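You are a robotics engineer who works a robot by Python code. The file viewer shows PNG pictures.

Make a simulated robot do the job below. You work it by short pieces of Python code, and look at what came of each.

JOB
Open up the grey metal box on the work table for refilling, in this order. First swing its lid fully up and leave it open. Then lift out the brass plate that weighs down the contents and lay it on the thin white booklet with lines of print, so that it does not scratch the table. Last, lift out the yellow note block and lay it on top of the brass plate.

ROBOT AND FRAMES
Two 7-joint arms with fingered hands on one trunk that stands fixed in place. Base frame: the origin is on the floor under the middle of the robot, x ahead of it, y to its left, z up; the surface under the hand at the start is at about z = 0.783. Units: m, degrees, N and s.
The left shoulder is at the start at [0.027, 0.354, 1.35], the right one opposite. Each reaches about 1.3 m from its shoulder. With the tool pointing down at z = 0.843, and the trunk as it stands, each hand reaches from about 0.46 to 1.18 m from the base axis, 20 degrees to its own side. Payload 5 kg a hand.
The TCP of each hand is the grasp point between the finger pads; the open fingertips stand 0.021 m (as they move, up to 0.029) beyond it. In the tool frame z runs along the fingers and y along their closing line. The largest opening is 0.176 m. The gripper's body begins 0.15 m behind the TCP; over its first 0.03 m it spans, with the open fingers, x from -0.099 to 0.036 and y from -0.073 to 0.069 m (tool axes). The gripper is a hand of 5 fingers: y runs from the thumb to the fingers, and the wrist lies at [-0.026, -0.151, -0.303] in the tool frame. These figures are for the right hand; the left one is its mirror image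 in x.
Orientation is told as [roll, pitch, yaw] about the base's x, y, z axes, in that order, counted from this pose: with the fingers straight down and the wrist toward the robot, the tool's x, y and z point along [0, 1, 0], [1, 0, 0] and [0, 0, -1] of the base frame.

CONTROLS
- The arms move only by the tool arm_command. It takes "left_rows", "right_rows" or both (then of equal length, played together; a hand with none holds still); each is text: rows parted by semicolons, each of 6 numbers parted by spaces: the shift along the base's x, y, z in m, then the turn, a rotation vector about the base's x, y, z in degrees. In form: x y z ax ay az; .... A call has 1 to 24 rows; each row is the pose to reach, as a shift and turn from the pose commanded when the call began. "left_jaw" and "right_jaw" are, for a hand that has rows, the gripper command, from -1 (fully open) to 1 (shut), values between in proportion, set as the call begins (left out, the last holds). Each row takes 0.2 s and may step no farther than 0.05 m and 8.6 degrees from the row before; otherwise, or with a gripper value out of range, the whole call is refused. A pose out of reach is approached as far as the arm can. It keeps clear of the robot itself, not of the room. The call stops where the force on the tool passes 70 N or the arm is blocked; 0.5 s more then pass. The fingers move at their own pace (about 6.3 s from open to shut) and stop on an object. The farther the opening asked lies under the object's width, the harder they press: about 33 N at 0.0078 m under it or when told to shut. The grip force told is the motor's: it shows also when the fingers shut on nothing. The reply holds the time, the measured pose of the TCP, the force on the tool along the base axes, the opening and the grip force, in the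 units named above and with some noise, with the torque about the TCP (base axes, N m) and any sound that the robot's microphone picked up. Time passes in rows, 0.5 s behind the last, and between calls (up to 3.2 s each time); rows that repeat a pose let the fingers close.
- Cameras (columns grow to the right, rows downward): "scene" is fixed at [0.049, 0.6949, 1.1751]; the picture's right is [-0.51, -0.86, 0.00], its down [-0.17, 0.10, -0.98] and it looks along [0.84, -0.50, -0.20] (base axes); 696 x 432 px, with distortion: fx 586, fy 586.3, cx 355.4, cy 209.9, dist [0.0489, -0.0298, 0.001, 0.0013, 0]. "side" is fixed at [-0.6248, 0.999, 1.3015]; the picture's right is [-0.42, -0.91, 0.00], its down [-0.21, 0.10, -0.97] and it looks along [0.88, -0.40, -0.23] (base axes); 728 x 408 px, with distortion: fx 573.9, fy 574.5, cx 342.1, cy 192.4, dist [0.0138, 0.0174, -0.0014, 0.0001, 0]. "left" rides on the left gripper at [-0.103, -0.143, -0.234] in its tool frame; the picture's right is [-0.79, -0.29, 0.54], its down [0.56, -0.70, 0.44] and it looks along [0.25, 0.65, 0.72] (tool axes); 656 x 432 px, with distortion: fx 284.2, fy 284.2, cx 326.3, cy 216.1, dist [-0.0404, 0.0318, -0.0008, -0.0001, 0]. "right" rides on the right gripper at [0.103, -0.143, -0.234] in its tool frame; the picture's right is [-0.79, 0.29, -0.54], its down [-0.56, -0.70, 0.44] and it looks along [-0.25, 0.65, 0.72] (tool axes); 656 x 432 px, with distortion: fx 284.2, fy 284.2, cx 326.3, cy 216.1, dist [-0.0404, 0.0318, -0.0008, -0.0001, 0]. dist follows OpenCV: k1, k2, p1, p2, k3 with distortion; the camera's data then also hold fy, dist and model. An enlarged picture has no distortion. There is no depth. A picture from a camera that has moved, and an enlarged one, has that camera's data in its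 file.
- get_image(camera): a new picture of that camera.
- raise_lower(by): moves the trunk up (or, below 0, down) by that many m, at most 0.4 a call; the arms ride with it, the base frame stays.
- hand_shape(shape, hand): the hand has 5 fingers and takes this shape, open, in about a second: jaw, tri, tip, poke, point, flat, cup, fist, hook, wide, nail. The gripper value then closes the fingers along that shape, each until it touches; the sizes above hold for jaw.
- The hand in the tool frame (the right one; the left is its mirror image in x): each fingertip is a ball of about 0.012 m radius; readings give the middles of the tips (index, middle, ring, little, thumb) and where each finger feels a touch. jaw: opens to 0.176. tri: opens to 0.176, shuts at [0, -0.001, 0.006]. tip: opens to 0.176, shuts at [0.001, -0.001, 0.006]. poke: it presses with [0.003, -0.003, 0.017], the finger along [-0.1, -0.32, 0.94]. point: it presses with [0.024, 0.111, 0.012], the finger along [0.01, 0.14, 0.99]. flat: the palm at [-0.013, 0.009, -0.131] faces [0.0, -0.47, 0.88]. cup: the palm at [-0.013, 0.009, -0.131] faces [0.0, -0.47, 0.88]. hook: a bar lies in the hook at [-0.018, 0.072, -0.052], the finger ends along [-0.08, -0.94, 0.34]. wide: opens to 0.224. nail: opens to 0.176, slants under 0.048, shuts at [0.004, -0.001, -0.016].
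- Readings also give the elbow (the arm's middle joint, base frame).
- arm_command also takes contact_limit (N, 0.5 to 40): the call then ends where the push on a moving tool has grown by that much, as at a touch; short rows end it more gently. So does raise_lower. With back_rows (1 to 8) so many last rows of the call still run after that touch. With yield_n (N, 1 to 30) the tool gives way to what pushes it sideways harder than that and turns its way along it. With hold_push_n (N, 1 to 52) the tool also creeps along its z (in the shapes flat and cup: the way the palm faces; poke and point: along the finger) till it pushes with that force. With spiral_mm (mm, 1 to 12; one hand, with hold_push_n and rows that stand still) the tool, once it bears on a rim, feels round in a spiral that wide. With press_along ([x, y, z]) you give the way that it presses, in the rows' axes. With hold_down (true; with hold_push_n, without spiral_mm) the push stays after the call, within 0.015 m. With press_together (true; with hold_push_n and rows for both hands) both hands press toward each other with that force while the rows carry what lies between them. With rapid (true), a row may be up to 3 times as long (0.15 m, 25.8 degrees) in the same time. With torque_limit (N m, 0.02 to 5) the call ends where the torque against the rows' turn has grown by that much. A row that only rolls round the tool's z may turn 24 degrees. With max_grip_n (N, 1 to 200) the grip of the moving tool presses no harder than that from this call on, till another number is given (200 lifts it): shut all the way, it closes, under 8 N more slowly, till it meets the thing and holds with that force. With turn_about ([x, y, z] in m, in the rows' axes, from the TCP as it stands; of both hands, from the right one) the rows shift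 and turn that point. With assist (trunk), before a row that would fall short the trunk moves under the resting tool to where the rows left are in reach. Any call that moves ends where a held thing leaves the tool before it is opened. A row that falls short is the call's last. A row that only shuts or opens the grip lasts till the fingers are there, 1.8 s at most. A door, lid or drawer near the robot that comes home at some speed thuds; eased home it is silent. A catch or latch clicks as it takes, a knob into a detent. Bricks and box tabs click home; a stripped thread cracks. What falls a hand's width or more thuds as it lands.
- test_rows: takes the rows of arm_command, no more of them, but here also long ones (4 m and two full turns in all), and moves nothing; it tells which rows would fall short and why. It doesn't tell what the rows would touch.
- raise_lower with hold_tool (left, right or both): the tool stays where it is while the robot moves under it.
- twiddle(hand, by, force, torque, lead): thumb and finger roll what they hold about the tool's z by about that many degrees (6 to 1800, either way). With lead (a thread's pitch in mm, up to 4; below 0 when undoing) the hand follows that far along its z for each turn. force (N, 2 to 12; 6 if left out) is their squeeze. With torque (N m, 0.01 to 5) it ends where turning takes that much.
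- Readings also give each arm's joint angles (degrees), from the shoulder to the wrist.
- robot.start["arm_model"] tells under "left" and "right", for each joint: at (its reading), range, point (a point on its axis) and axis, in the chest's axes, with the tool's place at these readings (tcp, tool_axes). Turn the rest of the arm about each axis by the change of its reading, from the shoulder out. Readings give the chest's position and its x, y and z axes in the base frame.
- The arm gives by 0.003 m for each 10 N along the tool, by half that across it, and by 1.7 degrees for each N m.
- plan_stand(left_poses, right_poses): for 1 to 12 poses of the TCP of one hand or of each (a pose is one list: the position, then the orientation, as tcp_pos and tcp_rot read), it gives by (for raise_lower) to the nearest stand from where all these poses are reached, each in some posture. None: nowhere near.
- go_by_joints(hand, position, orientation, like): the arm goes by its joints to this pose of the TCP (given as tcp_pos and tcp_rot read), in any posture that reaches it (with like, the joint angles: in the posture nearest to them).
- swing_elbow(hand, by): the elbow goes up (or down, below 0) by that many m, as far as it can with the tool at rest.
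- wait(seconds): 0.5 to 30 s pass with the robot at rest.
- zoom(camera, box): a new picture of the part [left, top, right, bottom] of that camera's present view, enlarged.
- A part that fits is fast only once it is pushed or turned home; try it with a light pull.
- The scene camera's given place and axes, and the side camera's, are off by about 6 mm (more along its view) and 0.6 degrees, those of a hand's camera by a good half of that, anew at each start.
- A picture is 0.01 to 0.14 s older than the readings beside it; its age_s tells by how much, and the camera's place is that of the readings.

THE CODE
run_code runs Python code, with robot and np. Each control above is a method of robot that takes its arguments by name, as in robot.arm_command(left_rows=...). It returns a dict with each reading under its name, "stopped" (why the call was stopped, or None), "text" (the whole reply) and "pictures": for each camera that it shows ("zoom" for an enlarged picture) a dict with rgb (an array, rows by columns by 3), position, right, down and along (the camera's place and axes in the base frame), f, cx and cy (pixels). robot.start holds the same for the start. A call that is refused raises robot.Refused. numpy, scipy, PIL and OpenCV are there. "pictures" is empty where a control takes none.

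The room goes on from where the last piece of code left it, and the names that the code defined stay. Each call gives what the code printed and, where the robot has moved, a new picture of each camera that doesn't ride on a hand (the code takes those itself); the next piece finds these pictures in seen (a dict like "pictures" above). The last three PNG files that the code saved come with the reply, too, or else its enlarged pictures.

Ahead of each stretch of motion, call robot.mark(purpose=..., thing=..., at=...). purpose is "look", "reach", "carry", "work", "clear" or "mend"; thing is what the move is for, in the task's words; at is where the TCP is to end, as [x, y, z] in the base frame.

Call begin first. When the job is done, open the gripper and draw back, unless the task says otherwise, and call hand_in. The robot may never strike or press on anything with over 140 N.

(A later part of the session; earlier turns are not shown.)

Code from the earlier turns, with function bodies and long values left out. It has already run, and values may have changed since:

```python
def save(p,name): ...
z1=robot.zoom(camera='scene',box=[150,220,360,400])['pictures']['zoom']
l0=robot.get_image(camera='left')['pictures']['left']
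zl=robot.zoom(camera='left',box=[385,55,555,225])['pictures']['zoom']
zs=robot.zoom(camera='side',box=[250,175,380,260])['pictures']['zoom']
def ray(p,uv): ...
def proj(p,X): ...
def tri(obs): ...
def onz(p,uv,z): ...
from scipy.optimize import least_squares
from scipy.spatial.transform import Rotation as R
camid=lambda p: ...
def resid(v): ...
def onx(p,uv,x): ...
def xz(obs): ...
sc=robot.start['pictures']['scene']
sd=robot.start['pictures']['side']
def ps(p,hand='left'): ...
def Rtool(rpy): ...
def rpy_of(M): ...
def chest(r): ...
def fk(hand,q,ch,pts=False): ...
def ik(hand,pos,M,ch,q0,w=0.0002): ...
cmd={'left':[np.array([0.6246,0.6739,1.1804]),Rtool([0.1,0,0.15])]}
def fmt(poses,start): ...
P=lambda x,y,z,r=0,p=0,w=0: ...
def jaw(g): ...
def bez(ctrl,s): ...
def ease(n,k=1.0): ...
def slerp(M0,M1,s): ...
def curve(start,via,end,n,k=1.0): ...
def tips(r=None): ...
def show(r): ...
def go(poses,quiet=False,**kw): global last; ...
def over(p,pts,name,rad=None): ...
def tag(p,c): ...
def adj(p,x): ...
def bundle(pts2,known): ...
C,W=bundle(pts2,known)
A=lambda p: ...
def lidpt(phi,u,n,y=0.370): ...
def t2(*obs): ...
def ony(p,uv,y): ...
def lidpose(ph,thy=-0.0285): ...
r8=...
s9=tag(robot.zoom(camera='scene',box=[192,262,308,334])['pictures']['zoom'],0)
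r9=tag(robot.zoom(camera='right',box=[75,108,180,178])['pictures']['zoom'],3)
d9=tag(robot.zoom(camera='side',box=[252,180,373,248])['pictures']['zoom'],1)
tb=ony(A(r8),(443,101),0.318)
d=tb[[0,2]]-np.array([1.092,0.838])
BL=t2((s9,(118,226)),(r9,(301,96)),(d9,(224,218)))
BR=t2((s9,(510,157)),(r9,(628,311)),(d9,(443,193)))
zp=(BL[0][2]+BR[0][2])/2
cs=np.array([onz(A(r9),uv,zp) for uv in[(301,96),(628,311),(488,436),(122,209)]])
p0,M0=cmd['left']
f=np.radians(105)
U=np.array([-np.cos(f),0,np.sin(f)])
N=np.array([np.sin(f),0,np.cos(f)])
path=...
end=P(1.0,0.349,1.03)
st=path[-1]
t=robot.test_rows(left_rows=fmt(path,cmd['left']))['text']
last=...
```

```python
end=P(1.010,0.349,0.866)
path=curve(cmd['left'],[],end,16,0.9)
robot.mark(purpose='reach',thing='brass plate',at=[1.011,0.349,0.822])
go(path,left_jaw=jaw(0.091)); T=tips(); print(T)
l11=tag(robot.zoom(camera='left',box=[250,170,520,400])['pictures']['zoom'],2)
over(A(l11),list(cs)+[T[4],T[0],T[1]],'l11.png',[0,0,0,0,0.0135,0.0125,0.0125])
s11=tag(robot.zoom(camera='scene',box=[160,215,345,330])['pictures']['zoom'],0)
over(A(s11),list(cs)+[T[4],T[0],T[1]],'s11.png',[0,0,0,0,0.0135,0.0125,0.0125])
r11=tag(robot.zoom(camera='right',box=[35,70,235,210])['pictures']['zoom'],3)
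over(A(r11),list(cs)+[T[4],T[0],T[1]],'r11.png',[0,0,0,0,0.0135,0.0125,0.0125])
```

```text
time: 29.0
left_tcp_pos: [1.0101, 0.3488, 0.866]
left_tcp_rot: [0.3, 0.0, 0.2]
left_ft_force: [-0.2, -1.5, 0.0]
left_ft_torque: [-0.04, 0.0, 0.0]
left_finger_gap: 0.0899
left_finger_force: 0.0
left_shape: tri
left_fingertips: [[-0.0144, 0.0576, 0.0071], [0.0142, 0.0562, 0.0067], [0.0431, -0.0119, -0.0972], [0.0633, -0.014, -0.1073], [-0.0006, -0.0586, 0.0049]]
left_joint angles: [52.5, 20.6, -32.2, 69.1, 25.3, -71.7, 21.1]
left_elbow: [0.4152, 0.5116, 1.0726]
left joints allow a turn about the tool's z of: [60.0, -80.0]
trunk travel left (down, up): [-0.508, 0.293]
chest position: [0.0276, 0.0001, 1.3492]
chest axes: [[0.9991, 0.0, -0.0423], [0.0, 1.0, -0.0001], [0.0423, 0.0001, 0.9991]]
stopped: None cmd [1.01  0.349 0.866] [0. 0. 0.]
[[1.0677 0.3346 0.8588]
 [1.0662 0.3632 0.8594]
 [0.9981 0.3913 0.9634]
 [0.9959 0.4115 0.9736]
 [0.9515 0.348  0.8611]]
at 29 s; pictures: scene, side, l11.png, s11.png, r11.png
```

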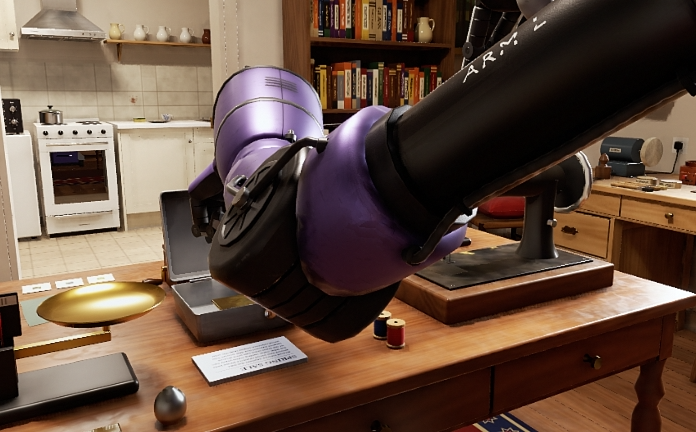

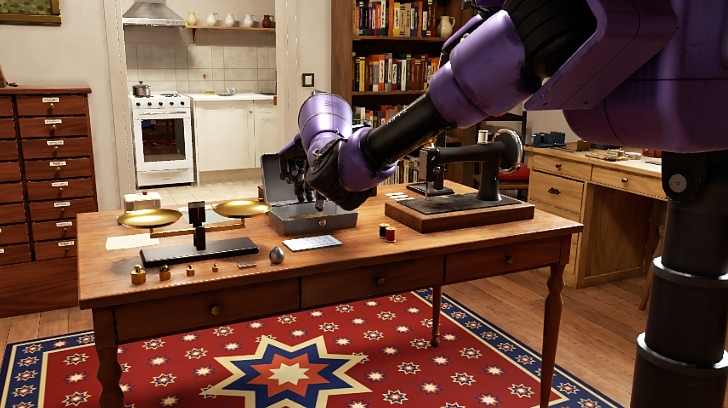

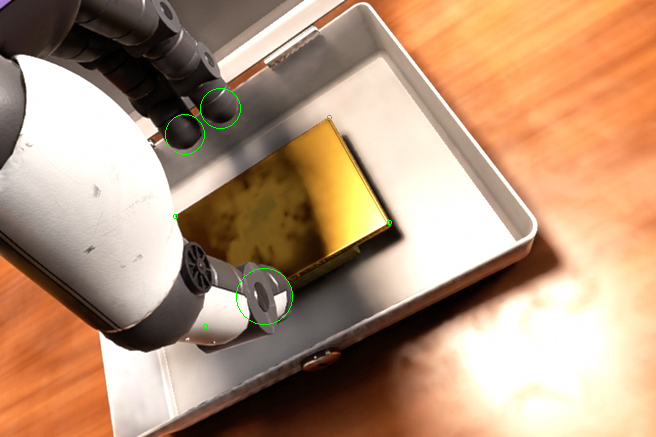

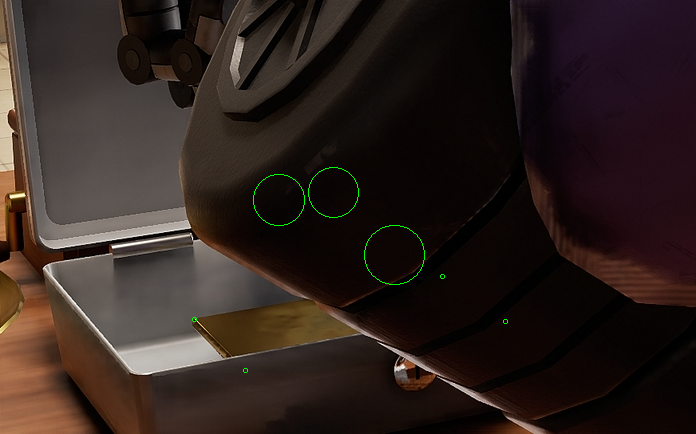

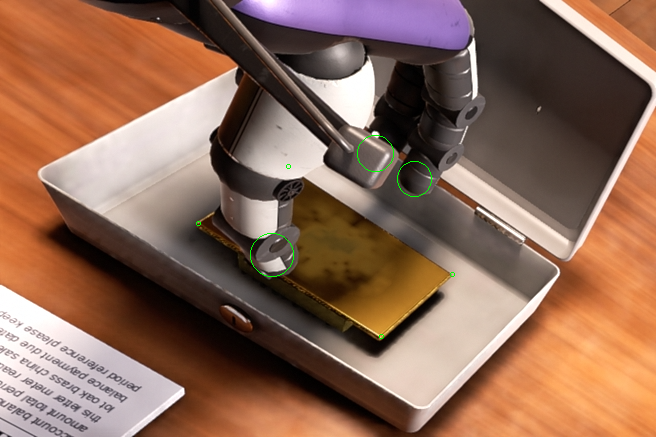

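```python
print('idx tip',ony(A(r11),(416,178),0.3346),'DIP',ony(A(r11),(452,158),0.3216),'PIP',ony(A(r11),(470,112),0.3206),'thumb IP',ony(A(r11),(278,250),0.332))
print('left cam idx tip',ony(A(l11),(220,104),0.3346),'DIP',ony(A(l11),(209,59),0.3216),'PIP',ony(A(l11),(166,9),0.3206),'thumb IP',ony(A(l11),(262,297),0.332))
l12=tag(robot.zoom(camera='left',box=[315,205,425,315])['pictures']['zoom'],2); save(l12,'l12.png')
s12=tag(robot.zoom(camera='side',box=[252,170,373,238])['pictures']['zoom'],1)
over(A(s12),list(cs)+[T[4],T[0],T[1]],'s12.png',[0,0,0,0,0.0135,0.0125,0.0125])
```

```text
idx tip [1.0695 0.3346 0.8583] DIP [1.0861 0.3216 0.8797] PIP [1.0942 0.3206 0.9213] thumb IP [0.9359 0.332  0.8962]
left cam idx tip [1.0731 0.3346 0.8562] DIP [1.0876 0.3216 0.88  ] PIP [1.1021 0.3206 0.9191] thumb IP [0.9373 0.332  0.9003]
at 29 s; pictures: l12.png, s12.png
```

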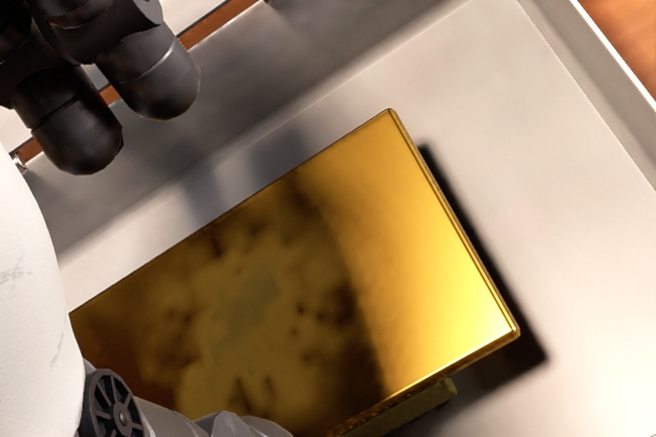

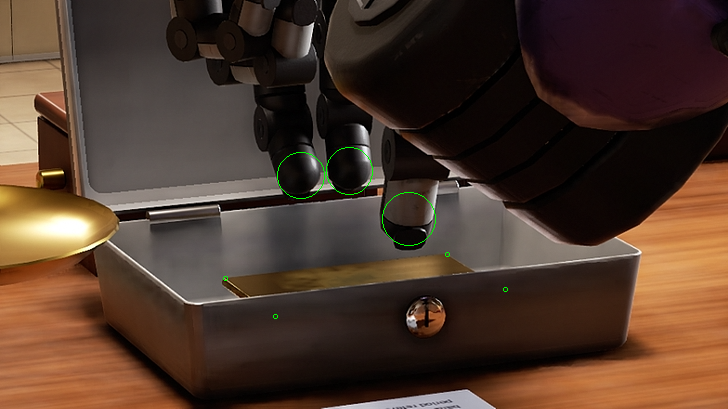

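```python
print([onz(A(l12),uv,0.8116) for uv in[(391,108),(519,329)]], 'rim',[onz(A(l11),uv,0.837) for uv in[(245,76),(340,13),(450,286)]])
p0,M0=cmd['left']; M1=Rtool([-0.2,-1.0,-0.2])
zs_=[0.862,0.857,0.852,0.847,0.842,0.8375,0.834,0.831,0.8285,0.8265,0.8245,0.823,0.822]
path=[(np.array([1.010-0.0007*min(1,(i+1)/4),0.349,z]),slerp(M0,M1,min(1,(i+1)/4))) for i,z in enumerate(zs_)]
go(path,left_jaw=jaw(0.083),contact_limit=3.0); T=tips(); print(T)
l13=tag(robot.zoom(camera='left',box=[280,200,440,320])['pictures']['zoom'],2)
over(A(l13),list(cs),'l13.png')
r13=tag(robot.zoom(camera='right',box=[70,100,210,195])['pictures']['zoom'],3)
over(A(r13),list(cs),'r13.png')
s13=tag(robot.zoom(camera='side',box=[252,170,373,238])['pictures']['zoom'],1);save(s13,'s13.png')
```

```text
[array([1.0494, 0.2854, 0.8116]), array([0.9716, 0.2847, 0.8116])] rim [array([1.0974, 0.3174, 0.837 ]), array([1.095 , 0.2425, 0.837 ]), array([0.9244, 0.2715, 0.837 ])]
time: 31.2
left_tcp_pos: [1.009, 0.3488, 0.8371]
left_tcp_rot: [-0.1, -0.8, 0.1]
left_ft_force: [-0.9, -0.7, 0.6]
left_ft_torque: [-0.01, 0.03, 0.0]
left_finger_gap: 0.0823
left_finger_force: 0.2
left_shape: tri
left_fingertips: [[-0.0151, 0.0547, 0.0076], [0.0146, 0.0539, 0.0069], [0.0442, -0.0123, -0.0962], [0.0644, -0.0138, -0.1079], [0.0011, -0.0545, 0.0055]]
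left_touch: [-, [0.0162, 0.0867, -0.0027], -, -, -]
left_joint angles: [50.4, 20.5, -32.0, 68.7, 24.6, -68.5, 21.3]
left_elbow: [0.4052, 0.5107, 1.0601]
left joints allow a turn about the tool's z of: [60.0, -80.0]
trunk travel left (down, up): [-0.507, 0.294]
chest position: [0.0273, 0.0001, 1.3492]
chest axes: [[0.9991, 0.0, -0.042], [0.0, 1.0, -0.0001], [0.042, 0.0001, 0.9991]]
stopped in row 8 (left hand): the force on the tool changed by as much as was asked; the commanded pose now lies on the row's line, as far along as the tool got
stopped: stopped in row 8 (left hand): the force on the tool changed by as much as was asked; the commanded pose now lies on the row's line, as far along as the tool got cmd [1.009  0.3488 0.8371] [-0.1 -0.8  0.1]
[[1.0638 0.3338 0.8303]
 [1.063  0.3635 0.8309]
 [0.9953 0.3931 0.933 ]
 [0.9936 0.4134 0.9447]
 [0.9546 0.3498 0.8308]]
at 31 s; pictures: scene, side, l13.png, r13.png, s13.png
```

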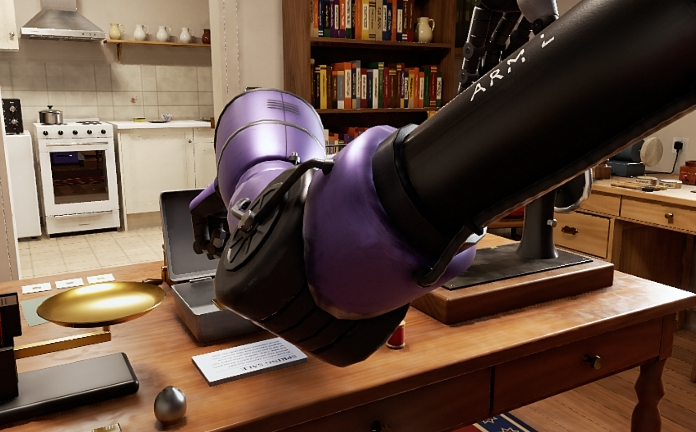

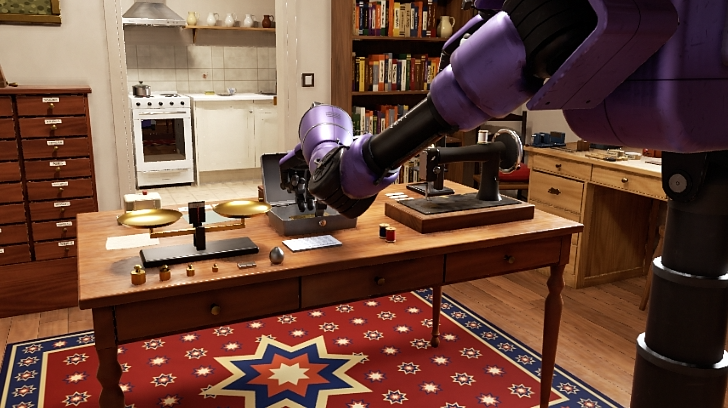

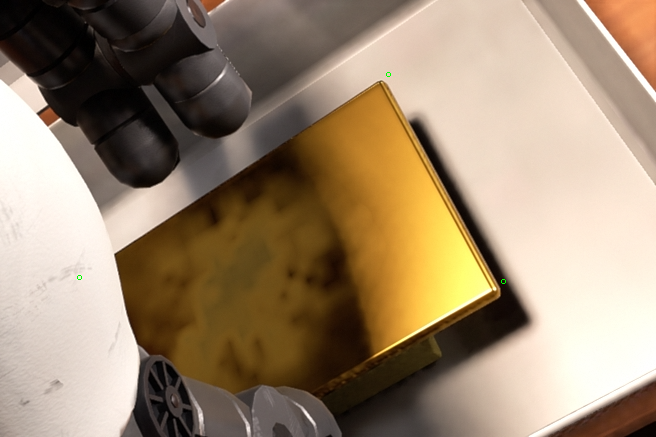

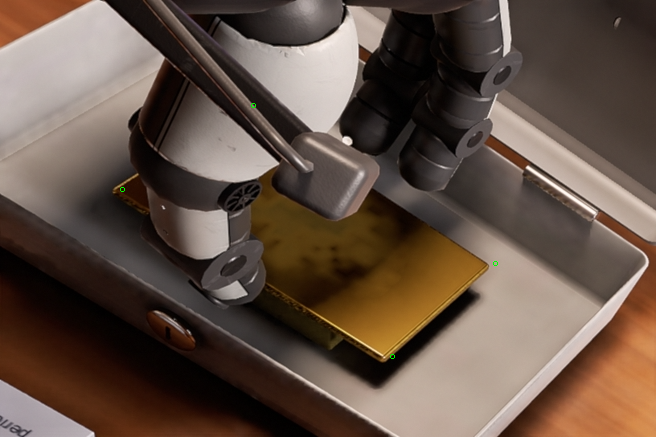

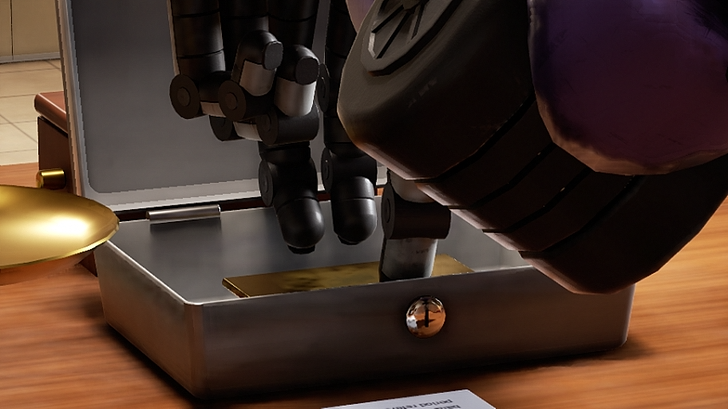

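```python
qn=np.array(last['left_joint angles']);chn=chest(last)
o=fk('left',qn,chn);print(o[0],rpy_of(o[1]),last['left_tcp_pos'])
off=np.array(last['left_tcp_pos'])-o[0]
for yaw in(-90,-75,-60,60,75,90):
    q=qn.copy()
    for y_ in np.linspace(0,yaw,7)[1:]:
        s=ik('left',np.array([1.01,0.349,0.82])-off,Rtool([0,0,y_]),chn,q);q=s[0]
    print(yaw,s)
for yaw in(-90,-60,60,75,90):
    path=[P(1.0,0.349,0.88),P(0.99,0.349,0.89,0,0,yaw/2),P(1.005,0.349,0.88,0,0,yaw),P(1.01,0.349,0.84,0,0,yaw),P(1.01,0.349,0.82,0,0,yaw),P(1.01,0.349,0.808,0,0,yaw),P(1.0,0.349,0.88,0,0,yaw),P(0.834,0.421,0.88,0,0,yaw),P(0.834,0.421,0.80,0,0,yaw)]
    print(yaw,robot.test_rows(left_rows=fmt(path,cmd['left']))['text'].split('\n')[0])
```

```text
[0.99731062 0.34777494 0.85243161] [-0.23253402 -1.65455463  0.12418739] [1.009, 0.3488, 0.8371]
-90 (array([  75.7,    9.9,  -27.4,    8.8,   65.9,  -80.9, -100.7]), np.float64(0.0294), np.float64(6.3))
-75 (array([ 75.2,  10.3, -26.1,   8.8,  65.6, -75.5, -88.7]), np.float64(0.0125), np.float64(2.6))
-60 (array([ 67.5,  14.4, -27.9,  26.1,  64.8, -72.2, -67.2]), np.float64(0.0), np.float64(0.0))
60 (array([ 58.3,   4.5, -32. ,  48.3,  -7.4, -91.1,  77.1]), np.float64(0.0), np.float64(0.0))
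75 (array([ 64.9,  -0.8, -31.1,  32.8,  -9.9, -93. ,  90.3]), np.float64(0.0), np.float64(0.0))
90 (array([ 75.1,  -7.1, -28.6,   8.8, -10.5, -88.4, 104.4]), np.float64(0.0079), np.float64(1.7))
-90 left hand would fall short: row 3, 4, 5, 6, 7, 8 (row 3: the arm is stretched; short by 0.009 m and 21.0 degrees; another posture of the arm reaches the last pose; with assist the robot looks for a place from which the rows are in reach)
-60 left hand would fall short: row 5, 6 (row 5: the arm is stretched; short by 0.008 m and 0.0 degrees; another posture of the arm reaches the last pose; with assist the robot looks for a place from which the rows are in reach)
60 every row is in reach
75 every row is in reach
90 left hand would fall short: row 3, 4, 5, 6, 7 (row 3: the arm is stretched; short by 0.002 m and 5.0 degrees; another posture of the arm reaches the last pose; with assist the robot looks for a place from which the rows are in reach)
at 31 s; pictures: scene, side
```

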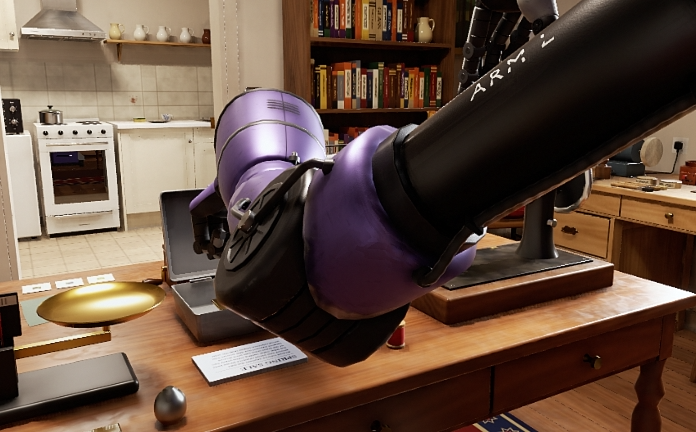

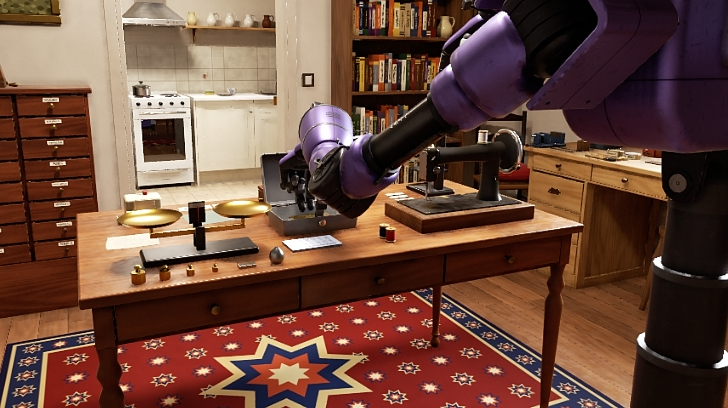

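```python
for yaw in(80,82,84,86):
    path=[P(1.0,0.349,0.875),P(0.995,0.349,0.88,0,0,yaw/2),P(1.005,0.349,0.87,0,0,yaw),P(1.009,0.349,0.84,0,0,yaw),P(1.009,0.349,0.82,0,0,yaw),P(1.009,0.349,0.808,0,0,yaw),P(1.0,0.349,0.88,0,0,yaw),P(0.834,0.421,0.88,0,0,yaw),P(0.834,0.421,0.80,0,0,yaw)]
    print(yaw,robot.test_rows(left_rows=fmt(path,cmd['left']))['text'].split('\n')[0])
# pan rim fit
obs=[(zl,u) for u in[(130,304),(175,313),(200,345),(204,370),(192,402),(90,313),(55,343),(35,385)]]+[(z1,u) for u in[(133,180),(60,149),(100,214),(40,235)]]+[(sc,u) for u in[(36,311),(165,292)]]+[(zs,(155,156))]
def fr(v):
    r=[]
    ang=np.linspace(0,2*np.pi,1440);ring=np.c_[v[0]+v[3]*np.cos(ang),v[1]+v[3]*np.sin(ang),np.full_like(ang,v[2])]
    for p,uv in obs:
        o,d=ray(A(p),uv);r.append(np.min(np.linalg.norm(np.cross(ring-o,d),axis=1))*1000)
    return r
s=least_squares(fr,[0.868,0.61,0.905,0.075],diff_step=1e-3);print(s.x,np.round(s.fun,1))
print('scale base corner',t2((sc,(124,352)),(sd,(247,237))),t2((sc,(138,382)),(sd,(258,247)),(l0,(423,231))))
```

```text
80 left hand would fall short: row 5, 6 (row 5: the arm is stretched; short by 0.018 m and 0.0 degrees; another posture of the arm reaches the last pose; with assist the robot looks for a place from which the rows are in reach)
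82 left hand would fall short: row 4, 5, 6 (row 4: the arm is stretched; short by 0.015 m and 0.0 degrees; another posture of the arm reaches the last pose; with assist the robot looks for a place from which the rows are in reach)
84 left hand would fall short: row 4, 5, 6, 7 (row 4: the arm is stretched; short by 0.031 m and 0.0 degrees; another posture of the arm reaches the last pose; with assist the robot looks for a place from which the rows are in reach)
86 left hand would fall short: row 4, 5, 6, 7 (row 4: the arm is stretched; short by 0.029 m and 2.0 degrees; another posture of the arm reaches the last pose; with assist the robot looks for a place from which the rows are in reach)
[0.87338809 0.60974916 0.90072439 0.07953879] [1.2 0.7 0.6 0.7 1.  1.5 0.2 0.7 0.3 1.3 0.7 0.7 0.3 0.1 0.1]
scale base corner (array([0.9388, 0.5812, 0.7953]), [1.0, 1.0]) (array([0.8193, 0.5822, 0.801 ]), [1.5, 2.2, 1.1])
at 31 s; pictures: scene, side
```

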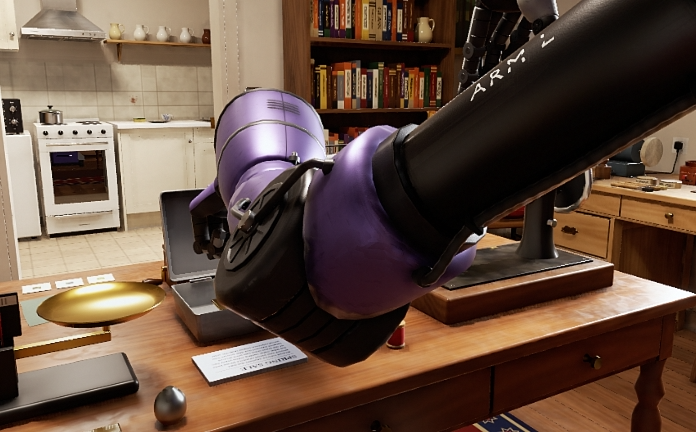

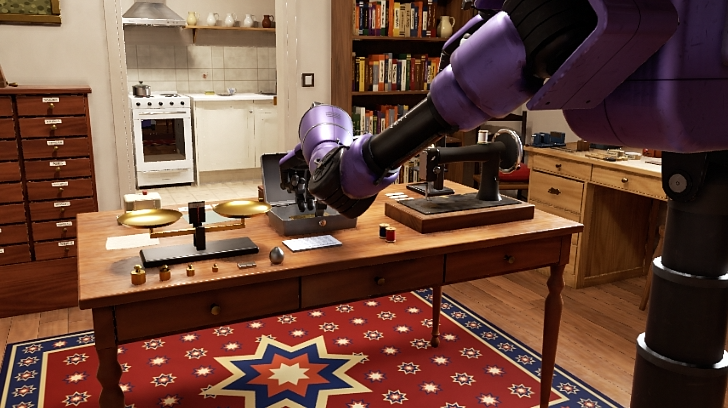

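```python
def Myp(yaw,pitch,roll=0): return R.from_euler('x',roll,degrees=True).as_matrix()@R.from_euler('y',pitch,degrees=True).as_matrix()@Rtool([0,0,yaw])
Mg=Myp(85,-5,0.7)
for z in(0.82,0.805,0.79):
    path=[P(1.0,0.349,0.875),(np.array([0.995,0.349,0.88]),slerp(Rtool([0,0,0]),Mg,.5)),(np.array([1.005,0.349,0.87]),Mg),(np.array([1.009,0.349,z]),Mg)]
    t=robot.test_rows(left_rows=fmt(path,cmd['left']))['text'].split('\n')[0];print(z,t)
    if z==0.805: ok=t.startswith('every')
p0,M0=cmd['left']
xs=[1.005,1.001,0.998,0.996,0.995,0.995,0.995,0.996,0.997,0.999,1.001,1.003,1.005,1.007,1.008,1.009,1.009,1.009]
zz=[0.846,0.858,0.867,0.872,0.874,0.875,0.875,0.875,0.875,0.874,0.873,0.871,0.868,0.863,0.857,0.851,0.847,0.845]
ss=[0,0.01,0.04,0.10,0.18,0.27,0.365,0.46,0.555,0.65,0.74,0.82,0.89,0.945,0.98,0.995,1,1]
path=[(np.array([x,0.349,z]),slerp(M0,Mg,s)) for x,z,s in zip(xs,zz,ss)]
t=robot.test_rows(left_rows=fmt(path,cmd['left']))['text'];print(t)
if ok and t.startswith('every'):
    robot.mark(purpose='reach',thing='brass plate',at=[1.009,0.349,0.821])
    go(path,left_jaw=jaw(0.143));T=tips();print(T)
    l14=tag(robot.zoom(camera='left',box=[230,150,530,410])['pictures']['zoom'],2)
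    over(A(l14),list(cs)+[T[4],T[0],T[1]],'l14.png',[0,0,0,0,0.0135,0.0125,0.0125])
    s14=tag(robot.zoom(camera='scene',box=[160,225,345,340])['pictures']['zoom'],0)
    over(A(s14),list(cs)+[T[4],T[0],T[1]],'s14.png',[0,0,0,0,0.0135,0.0125,0.0125])
    r14=tag(robot.zoom(camera='right',box=[35,70,235,210])['pictures']['zoom'],3)
    over(A(r14),list(cs)+[T[4],T[0],T[1]],'r14.png',[0,0,0,0,0.0135,0.0125,0.0125])
```

```text
0.82 every row is in reach
0.805 every row is in reach
0.79 left hand would fall short: row 4 (row 4: the arm is stretched; short by 0.006 m and 0.0 degrees; the last pose is in reach with the trunk moved by -0.05 m; with assist the robot looks for a place from which the rows are in reach)
every row is in reach
left fingertips at the last pose, as now bent (base frame): [[1.029, 0.402, 0.841], [1.0, 0.405, 0.838], [0.956, 0.34, 0.938], [0.935, 0.34, 0.947], [1.004, 0.295, 0.839]]
time: 35.2
left_tcp_pos: [1.0094, 0.3498, 0.8452]
left_tcp_rot: [-4.5, -1.9, 85.1]
left_ft_force: [0.5, -0.2, 0.6]
left_ft_torque: [-0.08, 0.0, -0.04]
left_finger_gap: 0.1414
left_finger_force: 0.1
left_shape: tri
left_fingertips: [[-0.0148, 0.0833, 0.0067], [0.0156, 0.0837, 0.007], [0.0442, -0.0123, -0.0962], [0.0644, -0.0138, -0.1079], [0.0, -0.085, 0.0046]]
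left_joint angles: [65.6, 0.2, -36.2, 35.4, -7.0, -98.0, 102.6]
left_elbow: [0.4872, 0.3357, 1.155]
left joints allow a turn about the tool's z of: [150.0, 0.0]
trunk travel left (down, up): [-0.507, 0.294]
chest position: [0.0274, 0.0002, 1.3489]
chest axes: [[0.9991, 0.0, -0.0422], [0.0, 1.0, -0.0002], [0.0422, 0.0002, 0.9991]]
stopped: None cmd [1.009 0.349 0.845] [-4.9 -1.1 85. ]
[[1.0318 0.4316 0.8424]
 [1.0016 0.4347 0.8398]
 [0.9567 0.3389 0.9372]
 [0.9355 0.3389 0.9472]
 [1.0025 0.2653 0.8378]]
at 35 s; pictures: scene, side, l14.png, s14.png, r14.png
```

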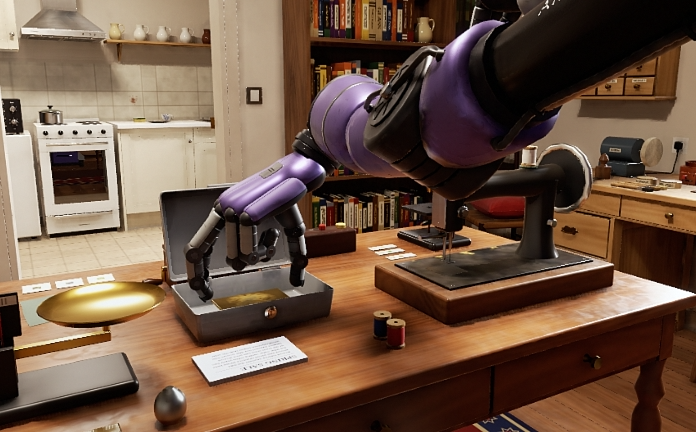

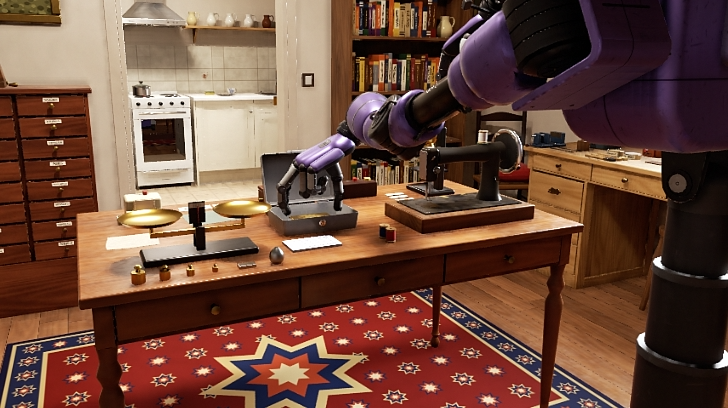

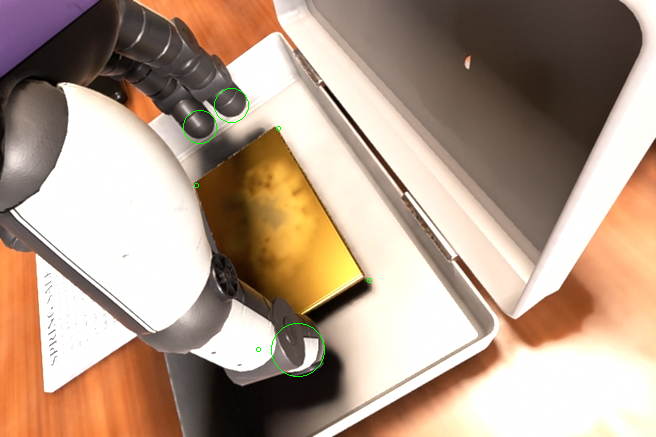

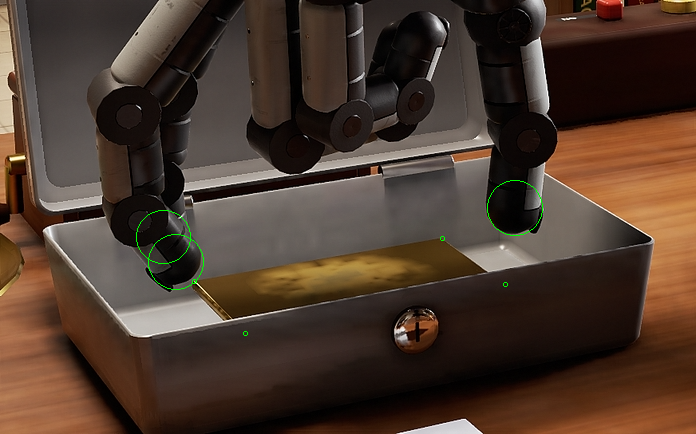

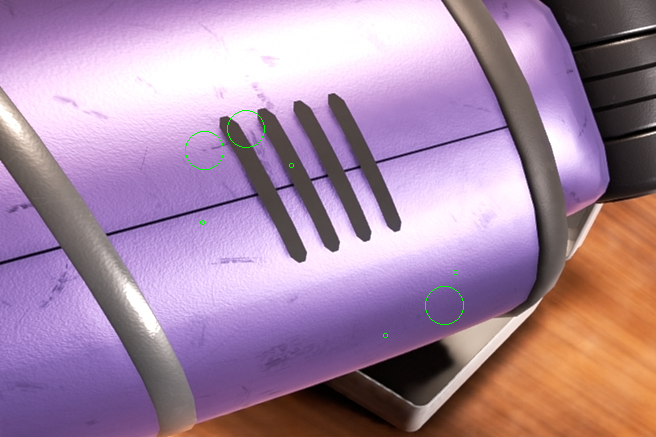

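```python
print([onz(A(l14),uv,0.811) for uv in[(276,125),(365,277),(195,182)]])
Mg=Myp(85,-5,-0.4)
end=(np.array([1.009,0.3495,0.8193]),Mg)
path=curve(cmd['left'],[],end,7,0.8)
r=go(path,contact_limit=4.0,quiet=True);print(r['left_tcp_pos'],r['left_tcp_rot'],r['left_ft_force']);T=tips();print(T)
s15=tag(robot.zoom(camera='scene',box=[185,262,325,340])['pictures']['zoom'],0)
over(A(s15),list(cs)+[T[4],T[0],T[1]],'s15.png',[0,0,0,0,0.0135,0.0125,0.0125])
zt=T[[0,1,4],2]
if not r['stopped'] and zt.max()<0.8165 and zt.min()>0.8105:
    r=go([tuple(cmd['left'])],left_jaw=1.0,max_grip_n=16);T=tips();print(T)
    if 'left_touch' in r: print([None if t is None or isinstance(t,str) else (np.array(r['left_tcp_pos'])+Rtool(r['left_tcp_rot'])@np.array(t)).round(4) for t in r['left_touch']])
l15=tag(robot.zoom(camera='left',box=[270,180,470,380])['pictures']['zoom'],2);save(l15,'l15.png')
s16=tag(robot.zoom(camera='scene',box=[185,262,325,340])['pictures']['zoom'],0);save(s16,'s16.png')
```

```text
[array([1.0487, 0.4178, 0.811 ]), array([1.0478, 0.288 , 0.811 ]), array([0.9712, 0.4176, 0.811 ])]
stopped: None cmd [1.009  0.3495 0.8193] [-5. -0. 85.]
[1.0087, 0.3511, 0.8199] [-4.8, -0.4, 84.9] [0.6, 0.0, 0.0]
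[[1.0314 0.4327 0.815 ]
 [1.0012 0.4359 0.8122]
 [0.9557 0.3428 0.912 ]
 [0.9345 0.3432 0.9219]
 [1.0015 0.2664 0.8147]]
time: 39.4
left_tcp_pos: [1.0106, 0.3512, 0.8193]
left_tcp_rot: [-4.4, -0.3, 85.1]
left_ft_force: [-0.7, -0.2, 1.1]
left_mean force: [-0.04, -0.34, 0.14]
left_ft_torque: [-0.04, 0.04, 0.0]
left_finger_gap: 0.1245
left_finger_force: 16.4
left_shape: tri
left_fingertips: [[-0.0148, 0.0764, 0.007], [0.0149, 0.0735, 0.007], [0.0427, -0.0113, -0.1079], [0.0629, -0.0119, -0.118], [-0.0009, -0.0766, 0.0046]]
left_touch: [[-0.0164, 0.067, 0.0095], [0.014, 0.0637, 0.0075], -, -, [0.0011, -0.0657, 0.0073]]
left_joint angles: [66.8, 1.6, -43.8, 32.5, 2.3, -95.0, 105.7]
left_elbow: [0.4915, 0.343, 1.1619]
left joints allow a turn about the tool's z of: [150.0, 0.0]
trunk travel left (down, up): [-0.507, 0.294]
chest position: [0.0273, -0.0003, 1.3493]
chest axes: [[0.9991, 0.0, -0.042], [0.0, 1.0, 0.0002], [0.042, -0.0002, 0.9991]]
stopped: None cmd [1.009  0.3495 0.8193] [-5. -0. 85.]
[[1.0324 0.426  0.8139]
 [1.0026 0.4257 0.8116]
 [0.9589 0.3437 0.9235]
 [0.938  0.3449 0.9321]
 [1.0053 0.2748 0.8144]]
[array([1.0333, 0.4165, 0.8114]), array([1.0027, 0.4159, 0.8111]), None, None, array([1.0045, 0.2858, 0.8116])]
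at 39 s; pictures: scene, side, s15.png, l15.png, s16.png
```

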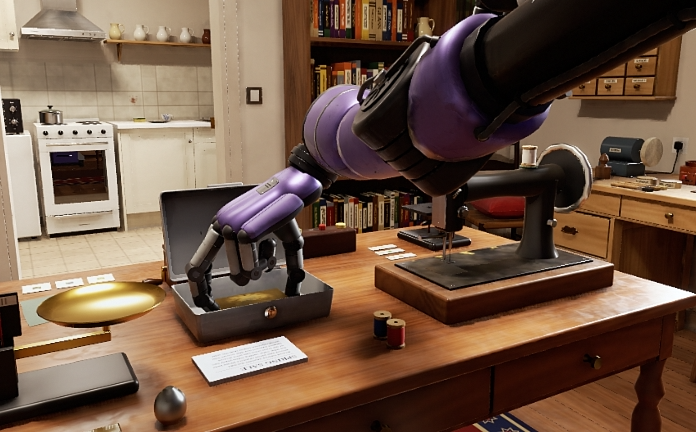

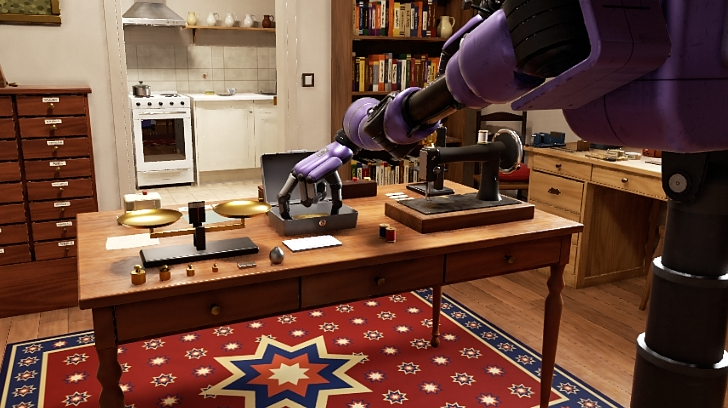

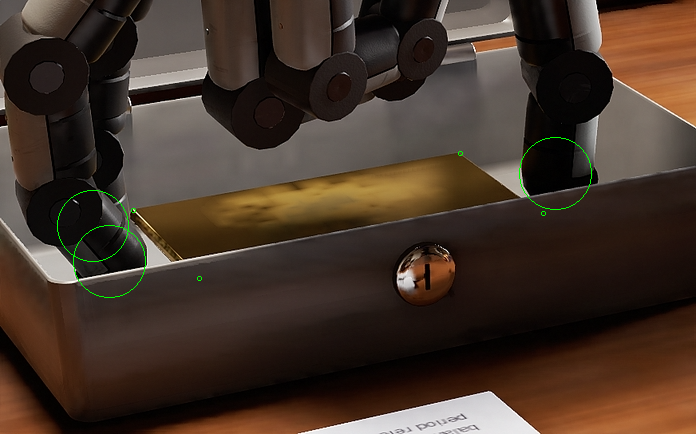

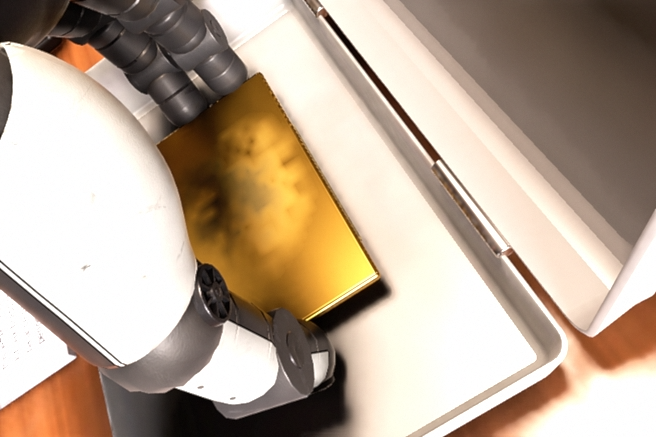

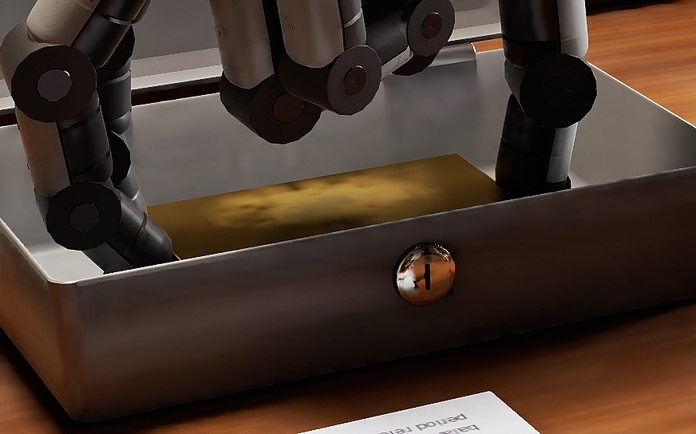

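```python
p0,M0=cmd['left']; Mp=Myp(85,-3.5,-0.4)
path=[(p0+np.array([dx,0,dz]),M0) for dx,dz in[(0,0.002),(0,0.006),(0,0.013),(-0.001,0.023),(-0.003,0.034),(-0.008,0.045),(-0.016,0.054)]]
xs=[0.981,0.966,0.949,0.931,0.913,0.895,0.879,0.865,0.854,0.846,0.840,0.836,0.834,0.8335]
ys=[0.351,0.353,0.356,0.359,0.363,0.367,0.371,0.376,0.381,0.386,0.391,0.395,0.398,0.400]
zz=[0.879,0.882,0.883,0.883,0.882,0.879,0.875,0.869,0.861,0.852,0.843,0.835,0.830,0.827]
path+=[(np.array([x,y,z]),slerp(M0,Mp,(i+1)/len(xs))) for i,(x,y,z) in enumerate(zip(xs,ys,zz))]
t=robot.test_rows(left_rows=fmt(path,cmd['left']))['text'];print(t)
if t.startswith('every'):
    robot.mark(purpose='carry',thing='brass plate',at=[0.8335,0.422,0.811])
    go(path);T=tips();print(T)
    bk=[W[n] for n in('book_backL','book_backR','book_frontR','book_frontL')]
    l17=tag(robot.zoom(camera='left',box=[230,150,530,410])['pictures']['zoom'],2)
    over(A(l17),bk,'l17.png')
    s17=tag(robot.zoom(camera='scene',box=[110,230,380,400])['pictures']['zoom'],0)
    over(A(s17),bk+[T[4],T[0],T[1]],'s17.png',[0,0,0,0,0.0135,0.0125,0.0125])
    r17=tag(robot.zoom(camera='right',box=[0,70,235,235])['pictures']['zoom'],3)
    over(A(r17),bk,'r17.png')
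```

```text
every row is in reach
left fingertips at the last pose, as now bent (base frame): [[0.856, 0.475, 0.821], [0.826, 0.476, 0.819], [0.784, 0.393, 0.932], [0.763, 0.395, 0.941], [0.827, 0.325, 0.822]]
time: 41.1
left_tcp_pos: [1.0038, 0.3505, 0.855]
left_tcp_rot: [-4.7, -0.3, 84.8]
left_ft_force: [0.8, 0.0, -0.9]
left_ft_torque: [-0.03, 0.02, 0.03]
left_finger_gap: 0.0763
left_finger_force: 0.0
left_shape: tri
left_fingertips: [[-0.0152, 0.0515, 0.0069], [0.0151, 0.052, 0.0075], [0.0437, -0.0131, -0.0969], [0.0636, -0.0145, -0.1085], [0.0005, -0.0484, 0.0053]]
left_joint angles: [66.8, 4.8, -46.8, 40.5, 5.8, -100.5, 106.0]
left_elbow: [0.4893, 0.3674, 1.1631]
left joints allow a turn about the tool's z of: [150.0, 0.0]
trunk travel left (down, up): [-0.507, 0.294]
chest position: [0.028, 0.0, 1.3492]
chest axes: [[0.9991, 0.0, -0.0426], [0.0, 1.0, 0.0], [0.0426, 0.0, 0.9991]]
stopped in row 6 (left hand): the held thing left the tool; the commanded pose is now the measured one
stopped: stopped in row 6 (left hand): the held thing left the tool; the commanded pose is now the measured one cmd [1.0038 0.3505 0.855 ] [-4.7 -0.3 84.8]
[[1.0241 0.4004 0.8496]
 [0.9941 0.4036 0.8466]
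 [0.9513 0.3416 0.9479]
 [0.9305 0.3421 0.9578]
 [0.9994 0.3023 0.8494]]
at 42 s; pictures: scene, side, l17.png, s17.png, r17.png
```

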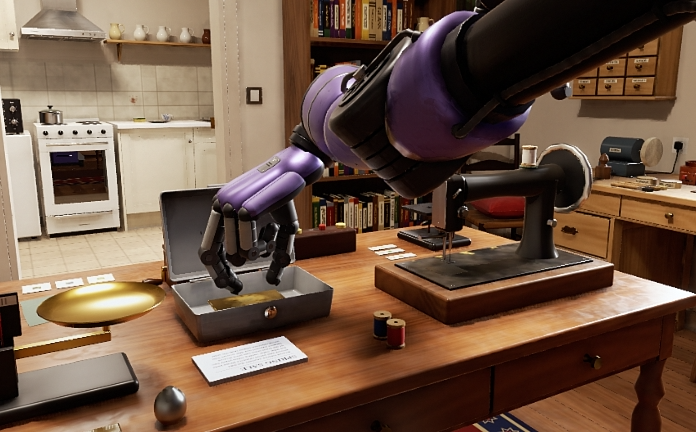

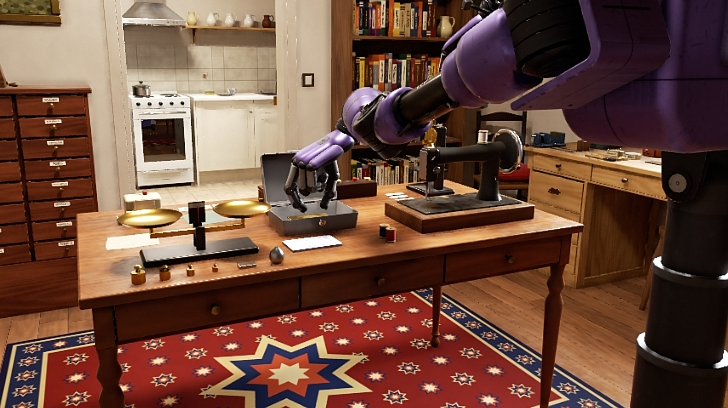

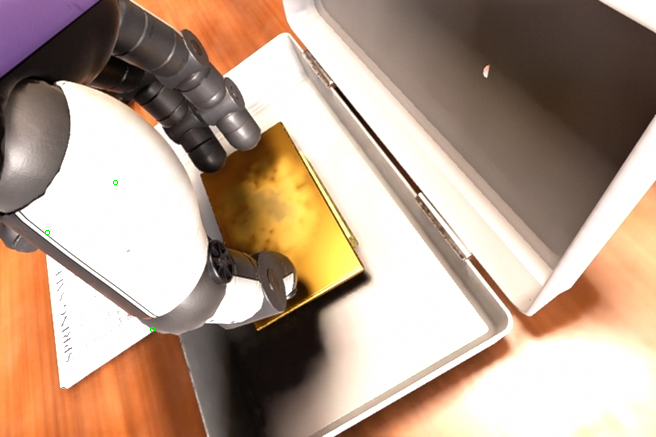

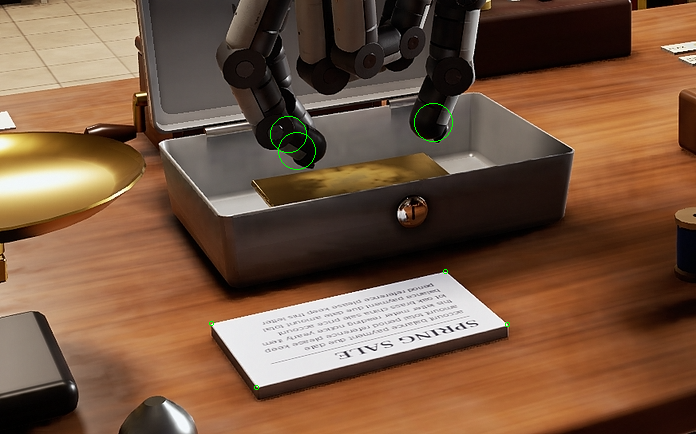

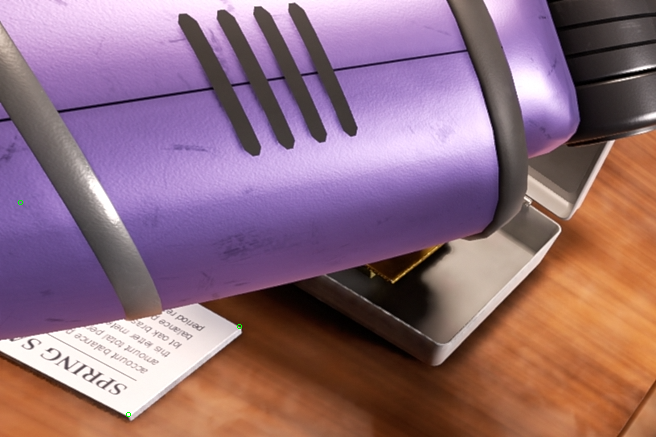

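```python
g=robot.zoom(camera='left',box=[270,205,480,365]); print({k:v for k,v in g.items() if k not in('pictures','text')})
l18=tag(g['pictures']['zoom'],2);save(l18,'l18.png')
s18=tag(robot.zoom(camera='scene',box=[192,262,308,334])['pictures']['zoom'],0);save(s18,'s18.png')
c2=np.array([onz(A(l17),uv,0.8114) for uv in[(281,122),(364,270),(259,329),(200,175)]]);print(c2,c2.mean(0))
print('book',[onz(A(l17),uv,0.791) for uv in[(63,388)]],W['book_frontR'])
```

```text
{'stopped': None, '2.70 times; it has an f, cx and cy of its own': ''}
[[1.0455 0.4229 0.8114]
 [1.0407 0.294  0.8114]
 [0.9648 0.2978 0.8114]
 [0.9669 0.4263 0.8114]] [1.004475 0.36025  0.8114  ]
book [array([0.7884, 0.3476, 0.791 ])] [0.78897246 0.34623138 0.79103882]
at 43 s; pictures: l18.png, s18.png
```

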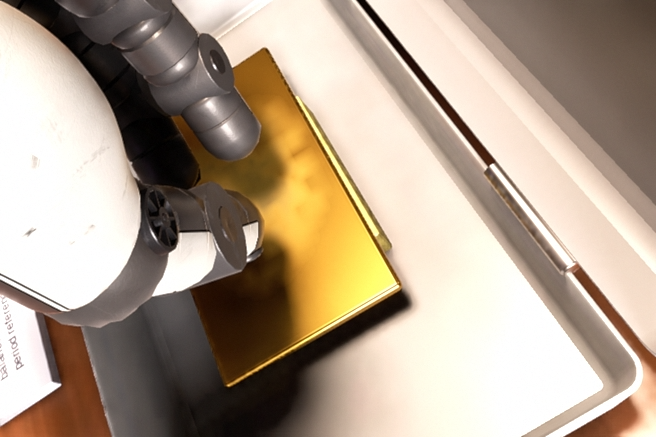

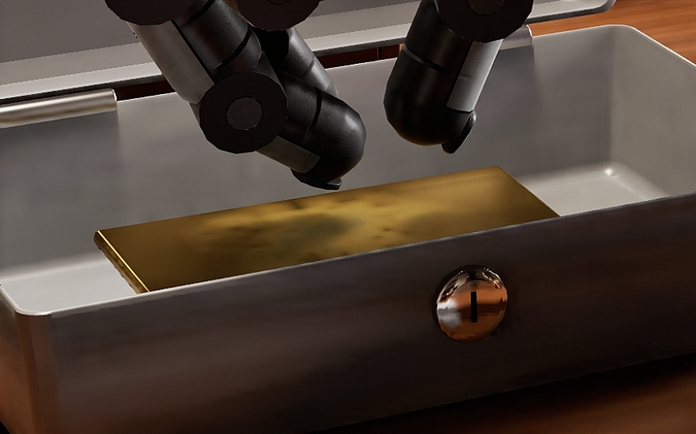

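```python
print([onz(A(s18),uv,0.8116) for uv in[(98,231),(498,166)]],[onz(A(s9),uv,0.8116) for uv in[(118,226),(510,157)]])
print([onz(A(l18),uv,0.8114) for uv in[(266,47),(400,284),(227,384)]])
Mg=Myp(87,-5,0.2)
pre=(np.array([1.005,0.3555,0.839]),Mg); end=(np.array([1.005,0.3555,0.8145]),Mg)
path=curve(cmd['left'],[],pre,23,0.5)
t=robot.test_rows(left_rows=fmt(path+[end],cmd['left']))['text'];print(t)
if t.startswith('every'):
    robot.mark(purpose='mend',thing='brass plate',at=end[0].tolist())
    r=go(path,left_jaw=jaw(0.140));T=tips();print(T)
    l19=tag(robot.zoom(camera='left',box=[250,160,490,400])['pictures']['zoom'],2);save(l19,'l19.png')
    s19=tag(robot.zoom(camera='scene',box=[170,255,325,340])['pictures']['zoom'],0)
    over(A(s19),[T[4],T[0],T[1]],'s19.png',[0.0135,0.0125,0.0125])
```

```text
[array([1.0489, 0.4196, 0.8116]), array([1.0447, 0.2922, 0.8116])] [array([1.0502, 0.4131, 0.8116]), array([1.051 , 0.2855, 0.8116])]
[array([1.0457, 0.4223, 0.8114]), array([1.0413, 0.2951, 0.8114]), array([0.9639, 0.2981, 0.8114])]
every row is in reach
left fingertips at the last pose, as now bent (base frame): [[1.021, 0.368, 0.811], [0.99, 0.37, 0.808], [0.952, 0.344, 0.909], [0.932, 0.343, 0.918], [1.005, 0.337, 0.81]]
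time: 49.1
left_tcp_pos: [1.0039, 0.3556, 0.841]
left_tcp_rot: [-4.9, -0.2, 87.0]
left_ft_force: [0.3, -0.6, 0.4]
left_ft_torque: [-0.04, 0.0, 0.0]
left_finger_gap: 0.1429
left_finger_force: 0.1
left_shape: tri
left_fingertips: [[-0.0152, 0.0824, 0.007], [0.0145, 0.0812, 0.0065], [0.044, -0.0117, -0.0966], [0.0636, -0.0145, -0.1085], [-0.0002, -0.0842, 0.0059]]
left_joint angles: [66.9, 3.8, -46.4, 37.3, 5.4, -98.9, 107.9]
left_elbow: [0.4936, 0.362, 1.162]
left joints allow a turn about the tool's z of: [150.0, 0.0]
trunk travel left (down, up): [-0.507, 0.294]
chest position: [0.0276, 0.0, 1.3492]
chest axes: [[0.9991, 0.0, -0.0422], [0.0, 1.0, 0.0], [0.0422, 0.0, 0.9991]]
stopped: None cmd [1.005  0.3555 0.839 ] [-5.  -0.5 87. ]
[[1.0239 0.4371 0.8356]
 [0.9943 0.4374 0.8336]
 [0.9513 0.3463 0.9334]
 [0.9306 0.3446 0.9436]
 [1.0002 0.2715 0.8348]]
at 49 s; pictures: scene, side, l19.png, s19.png
```

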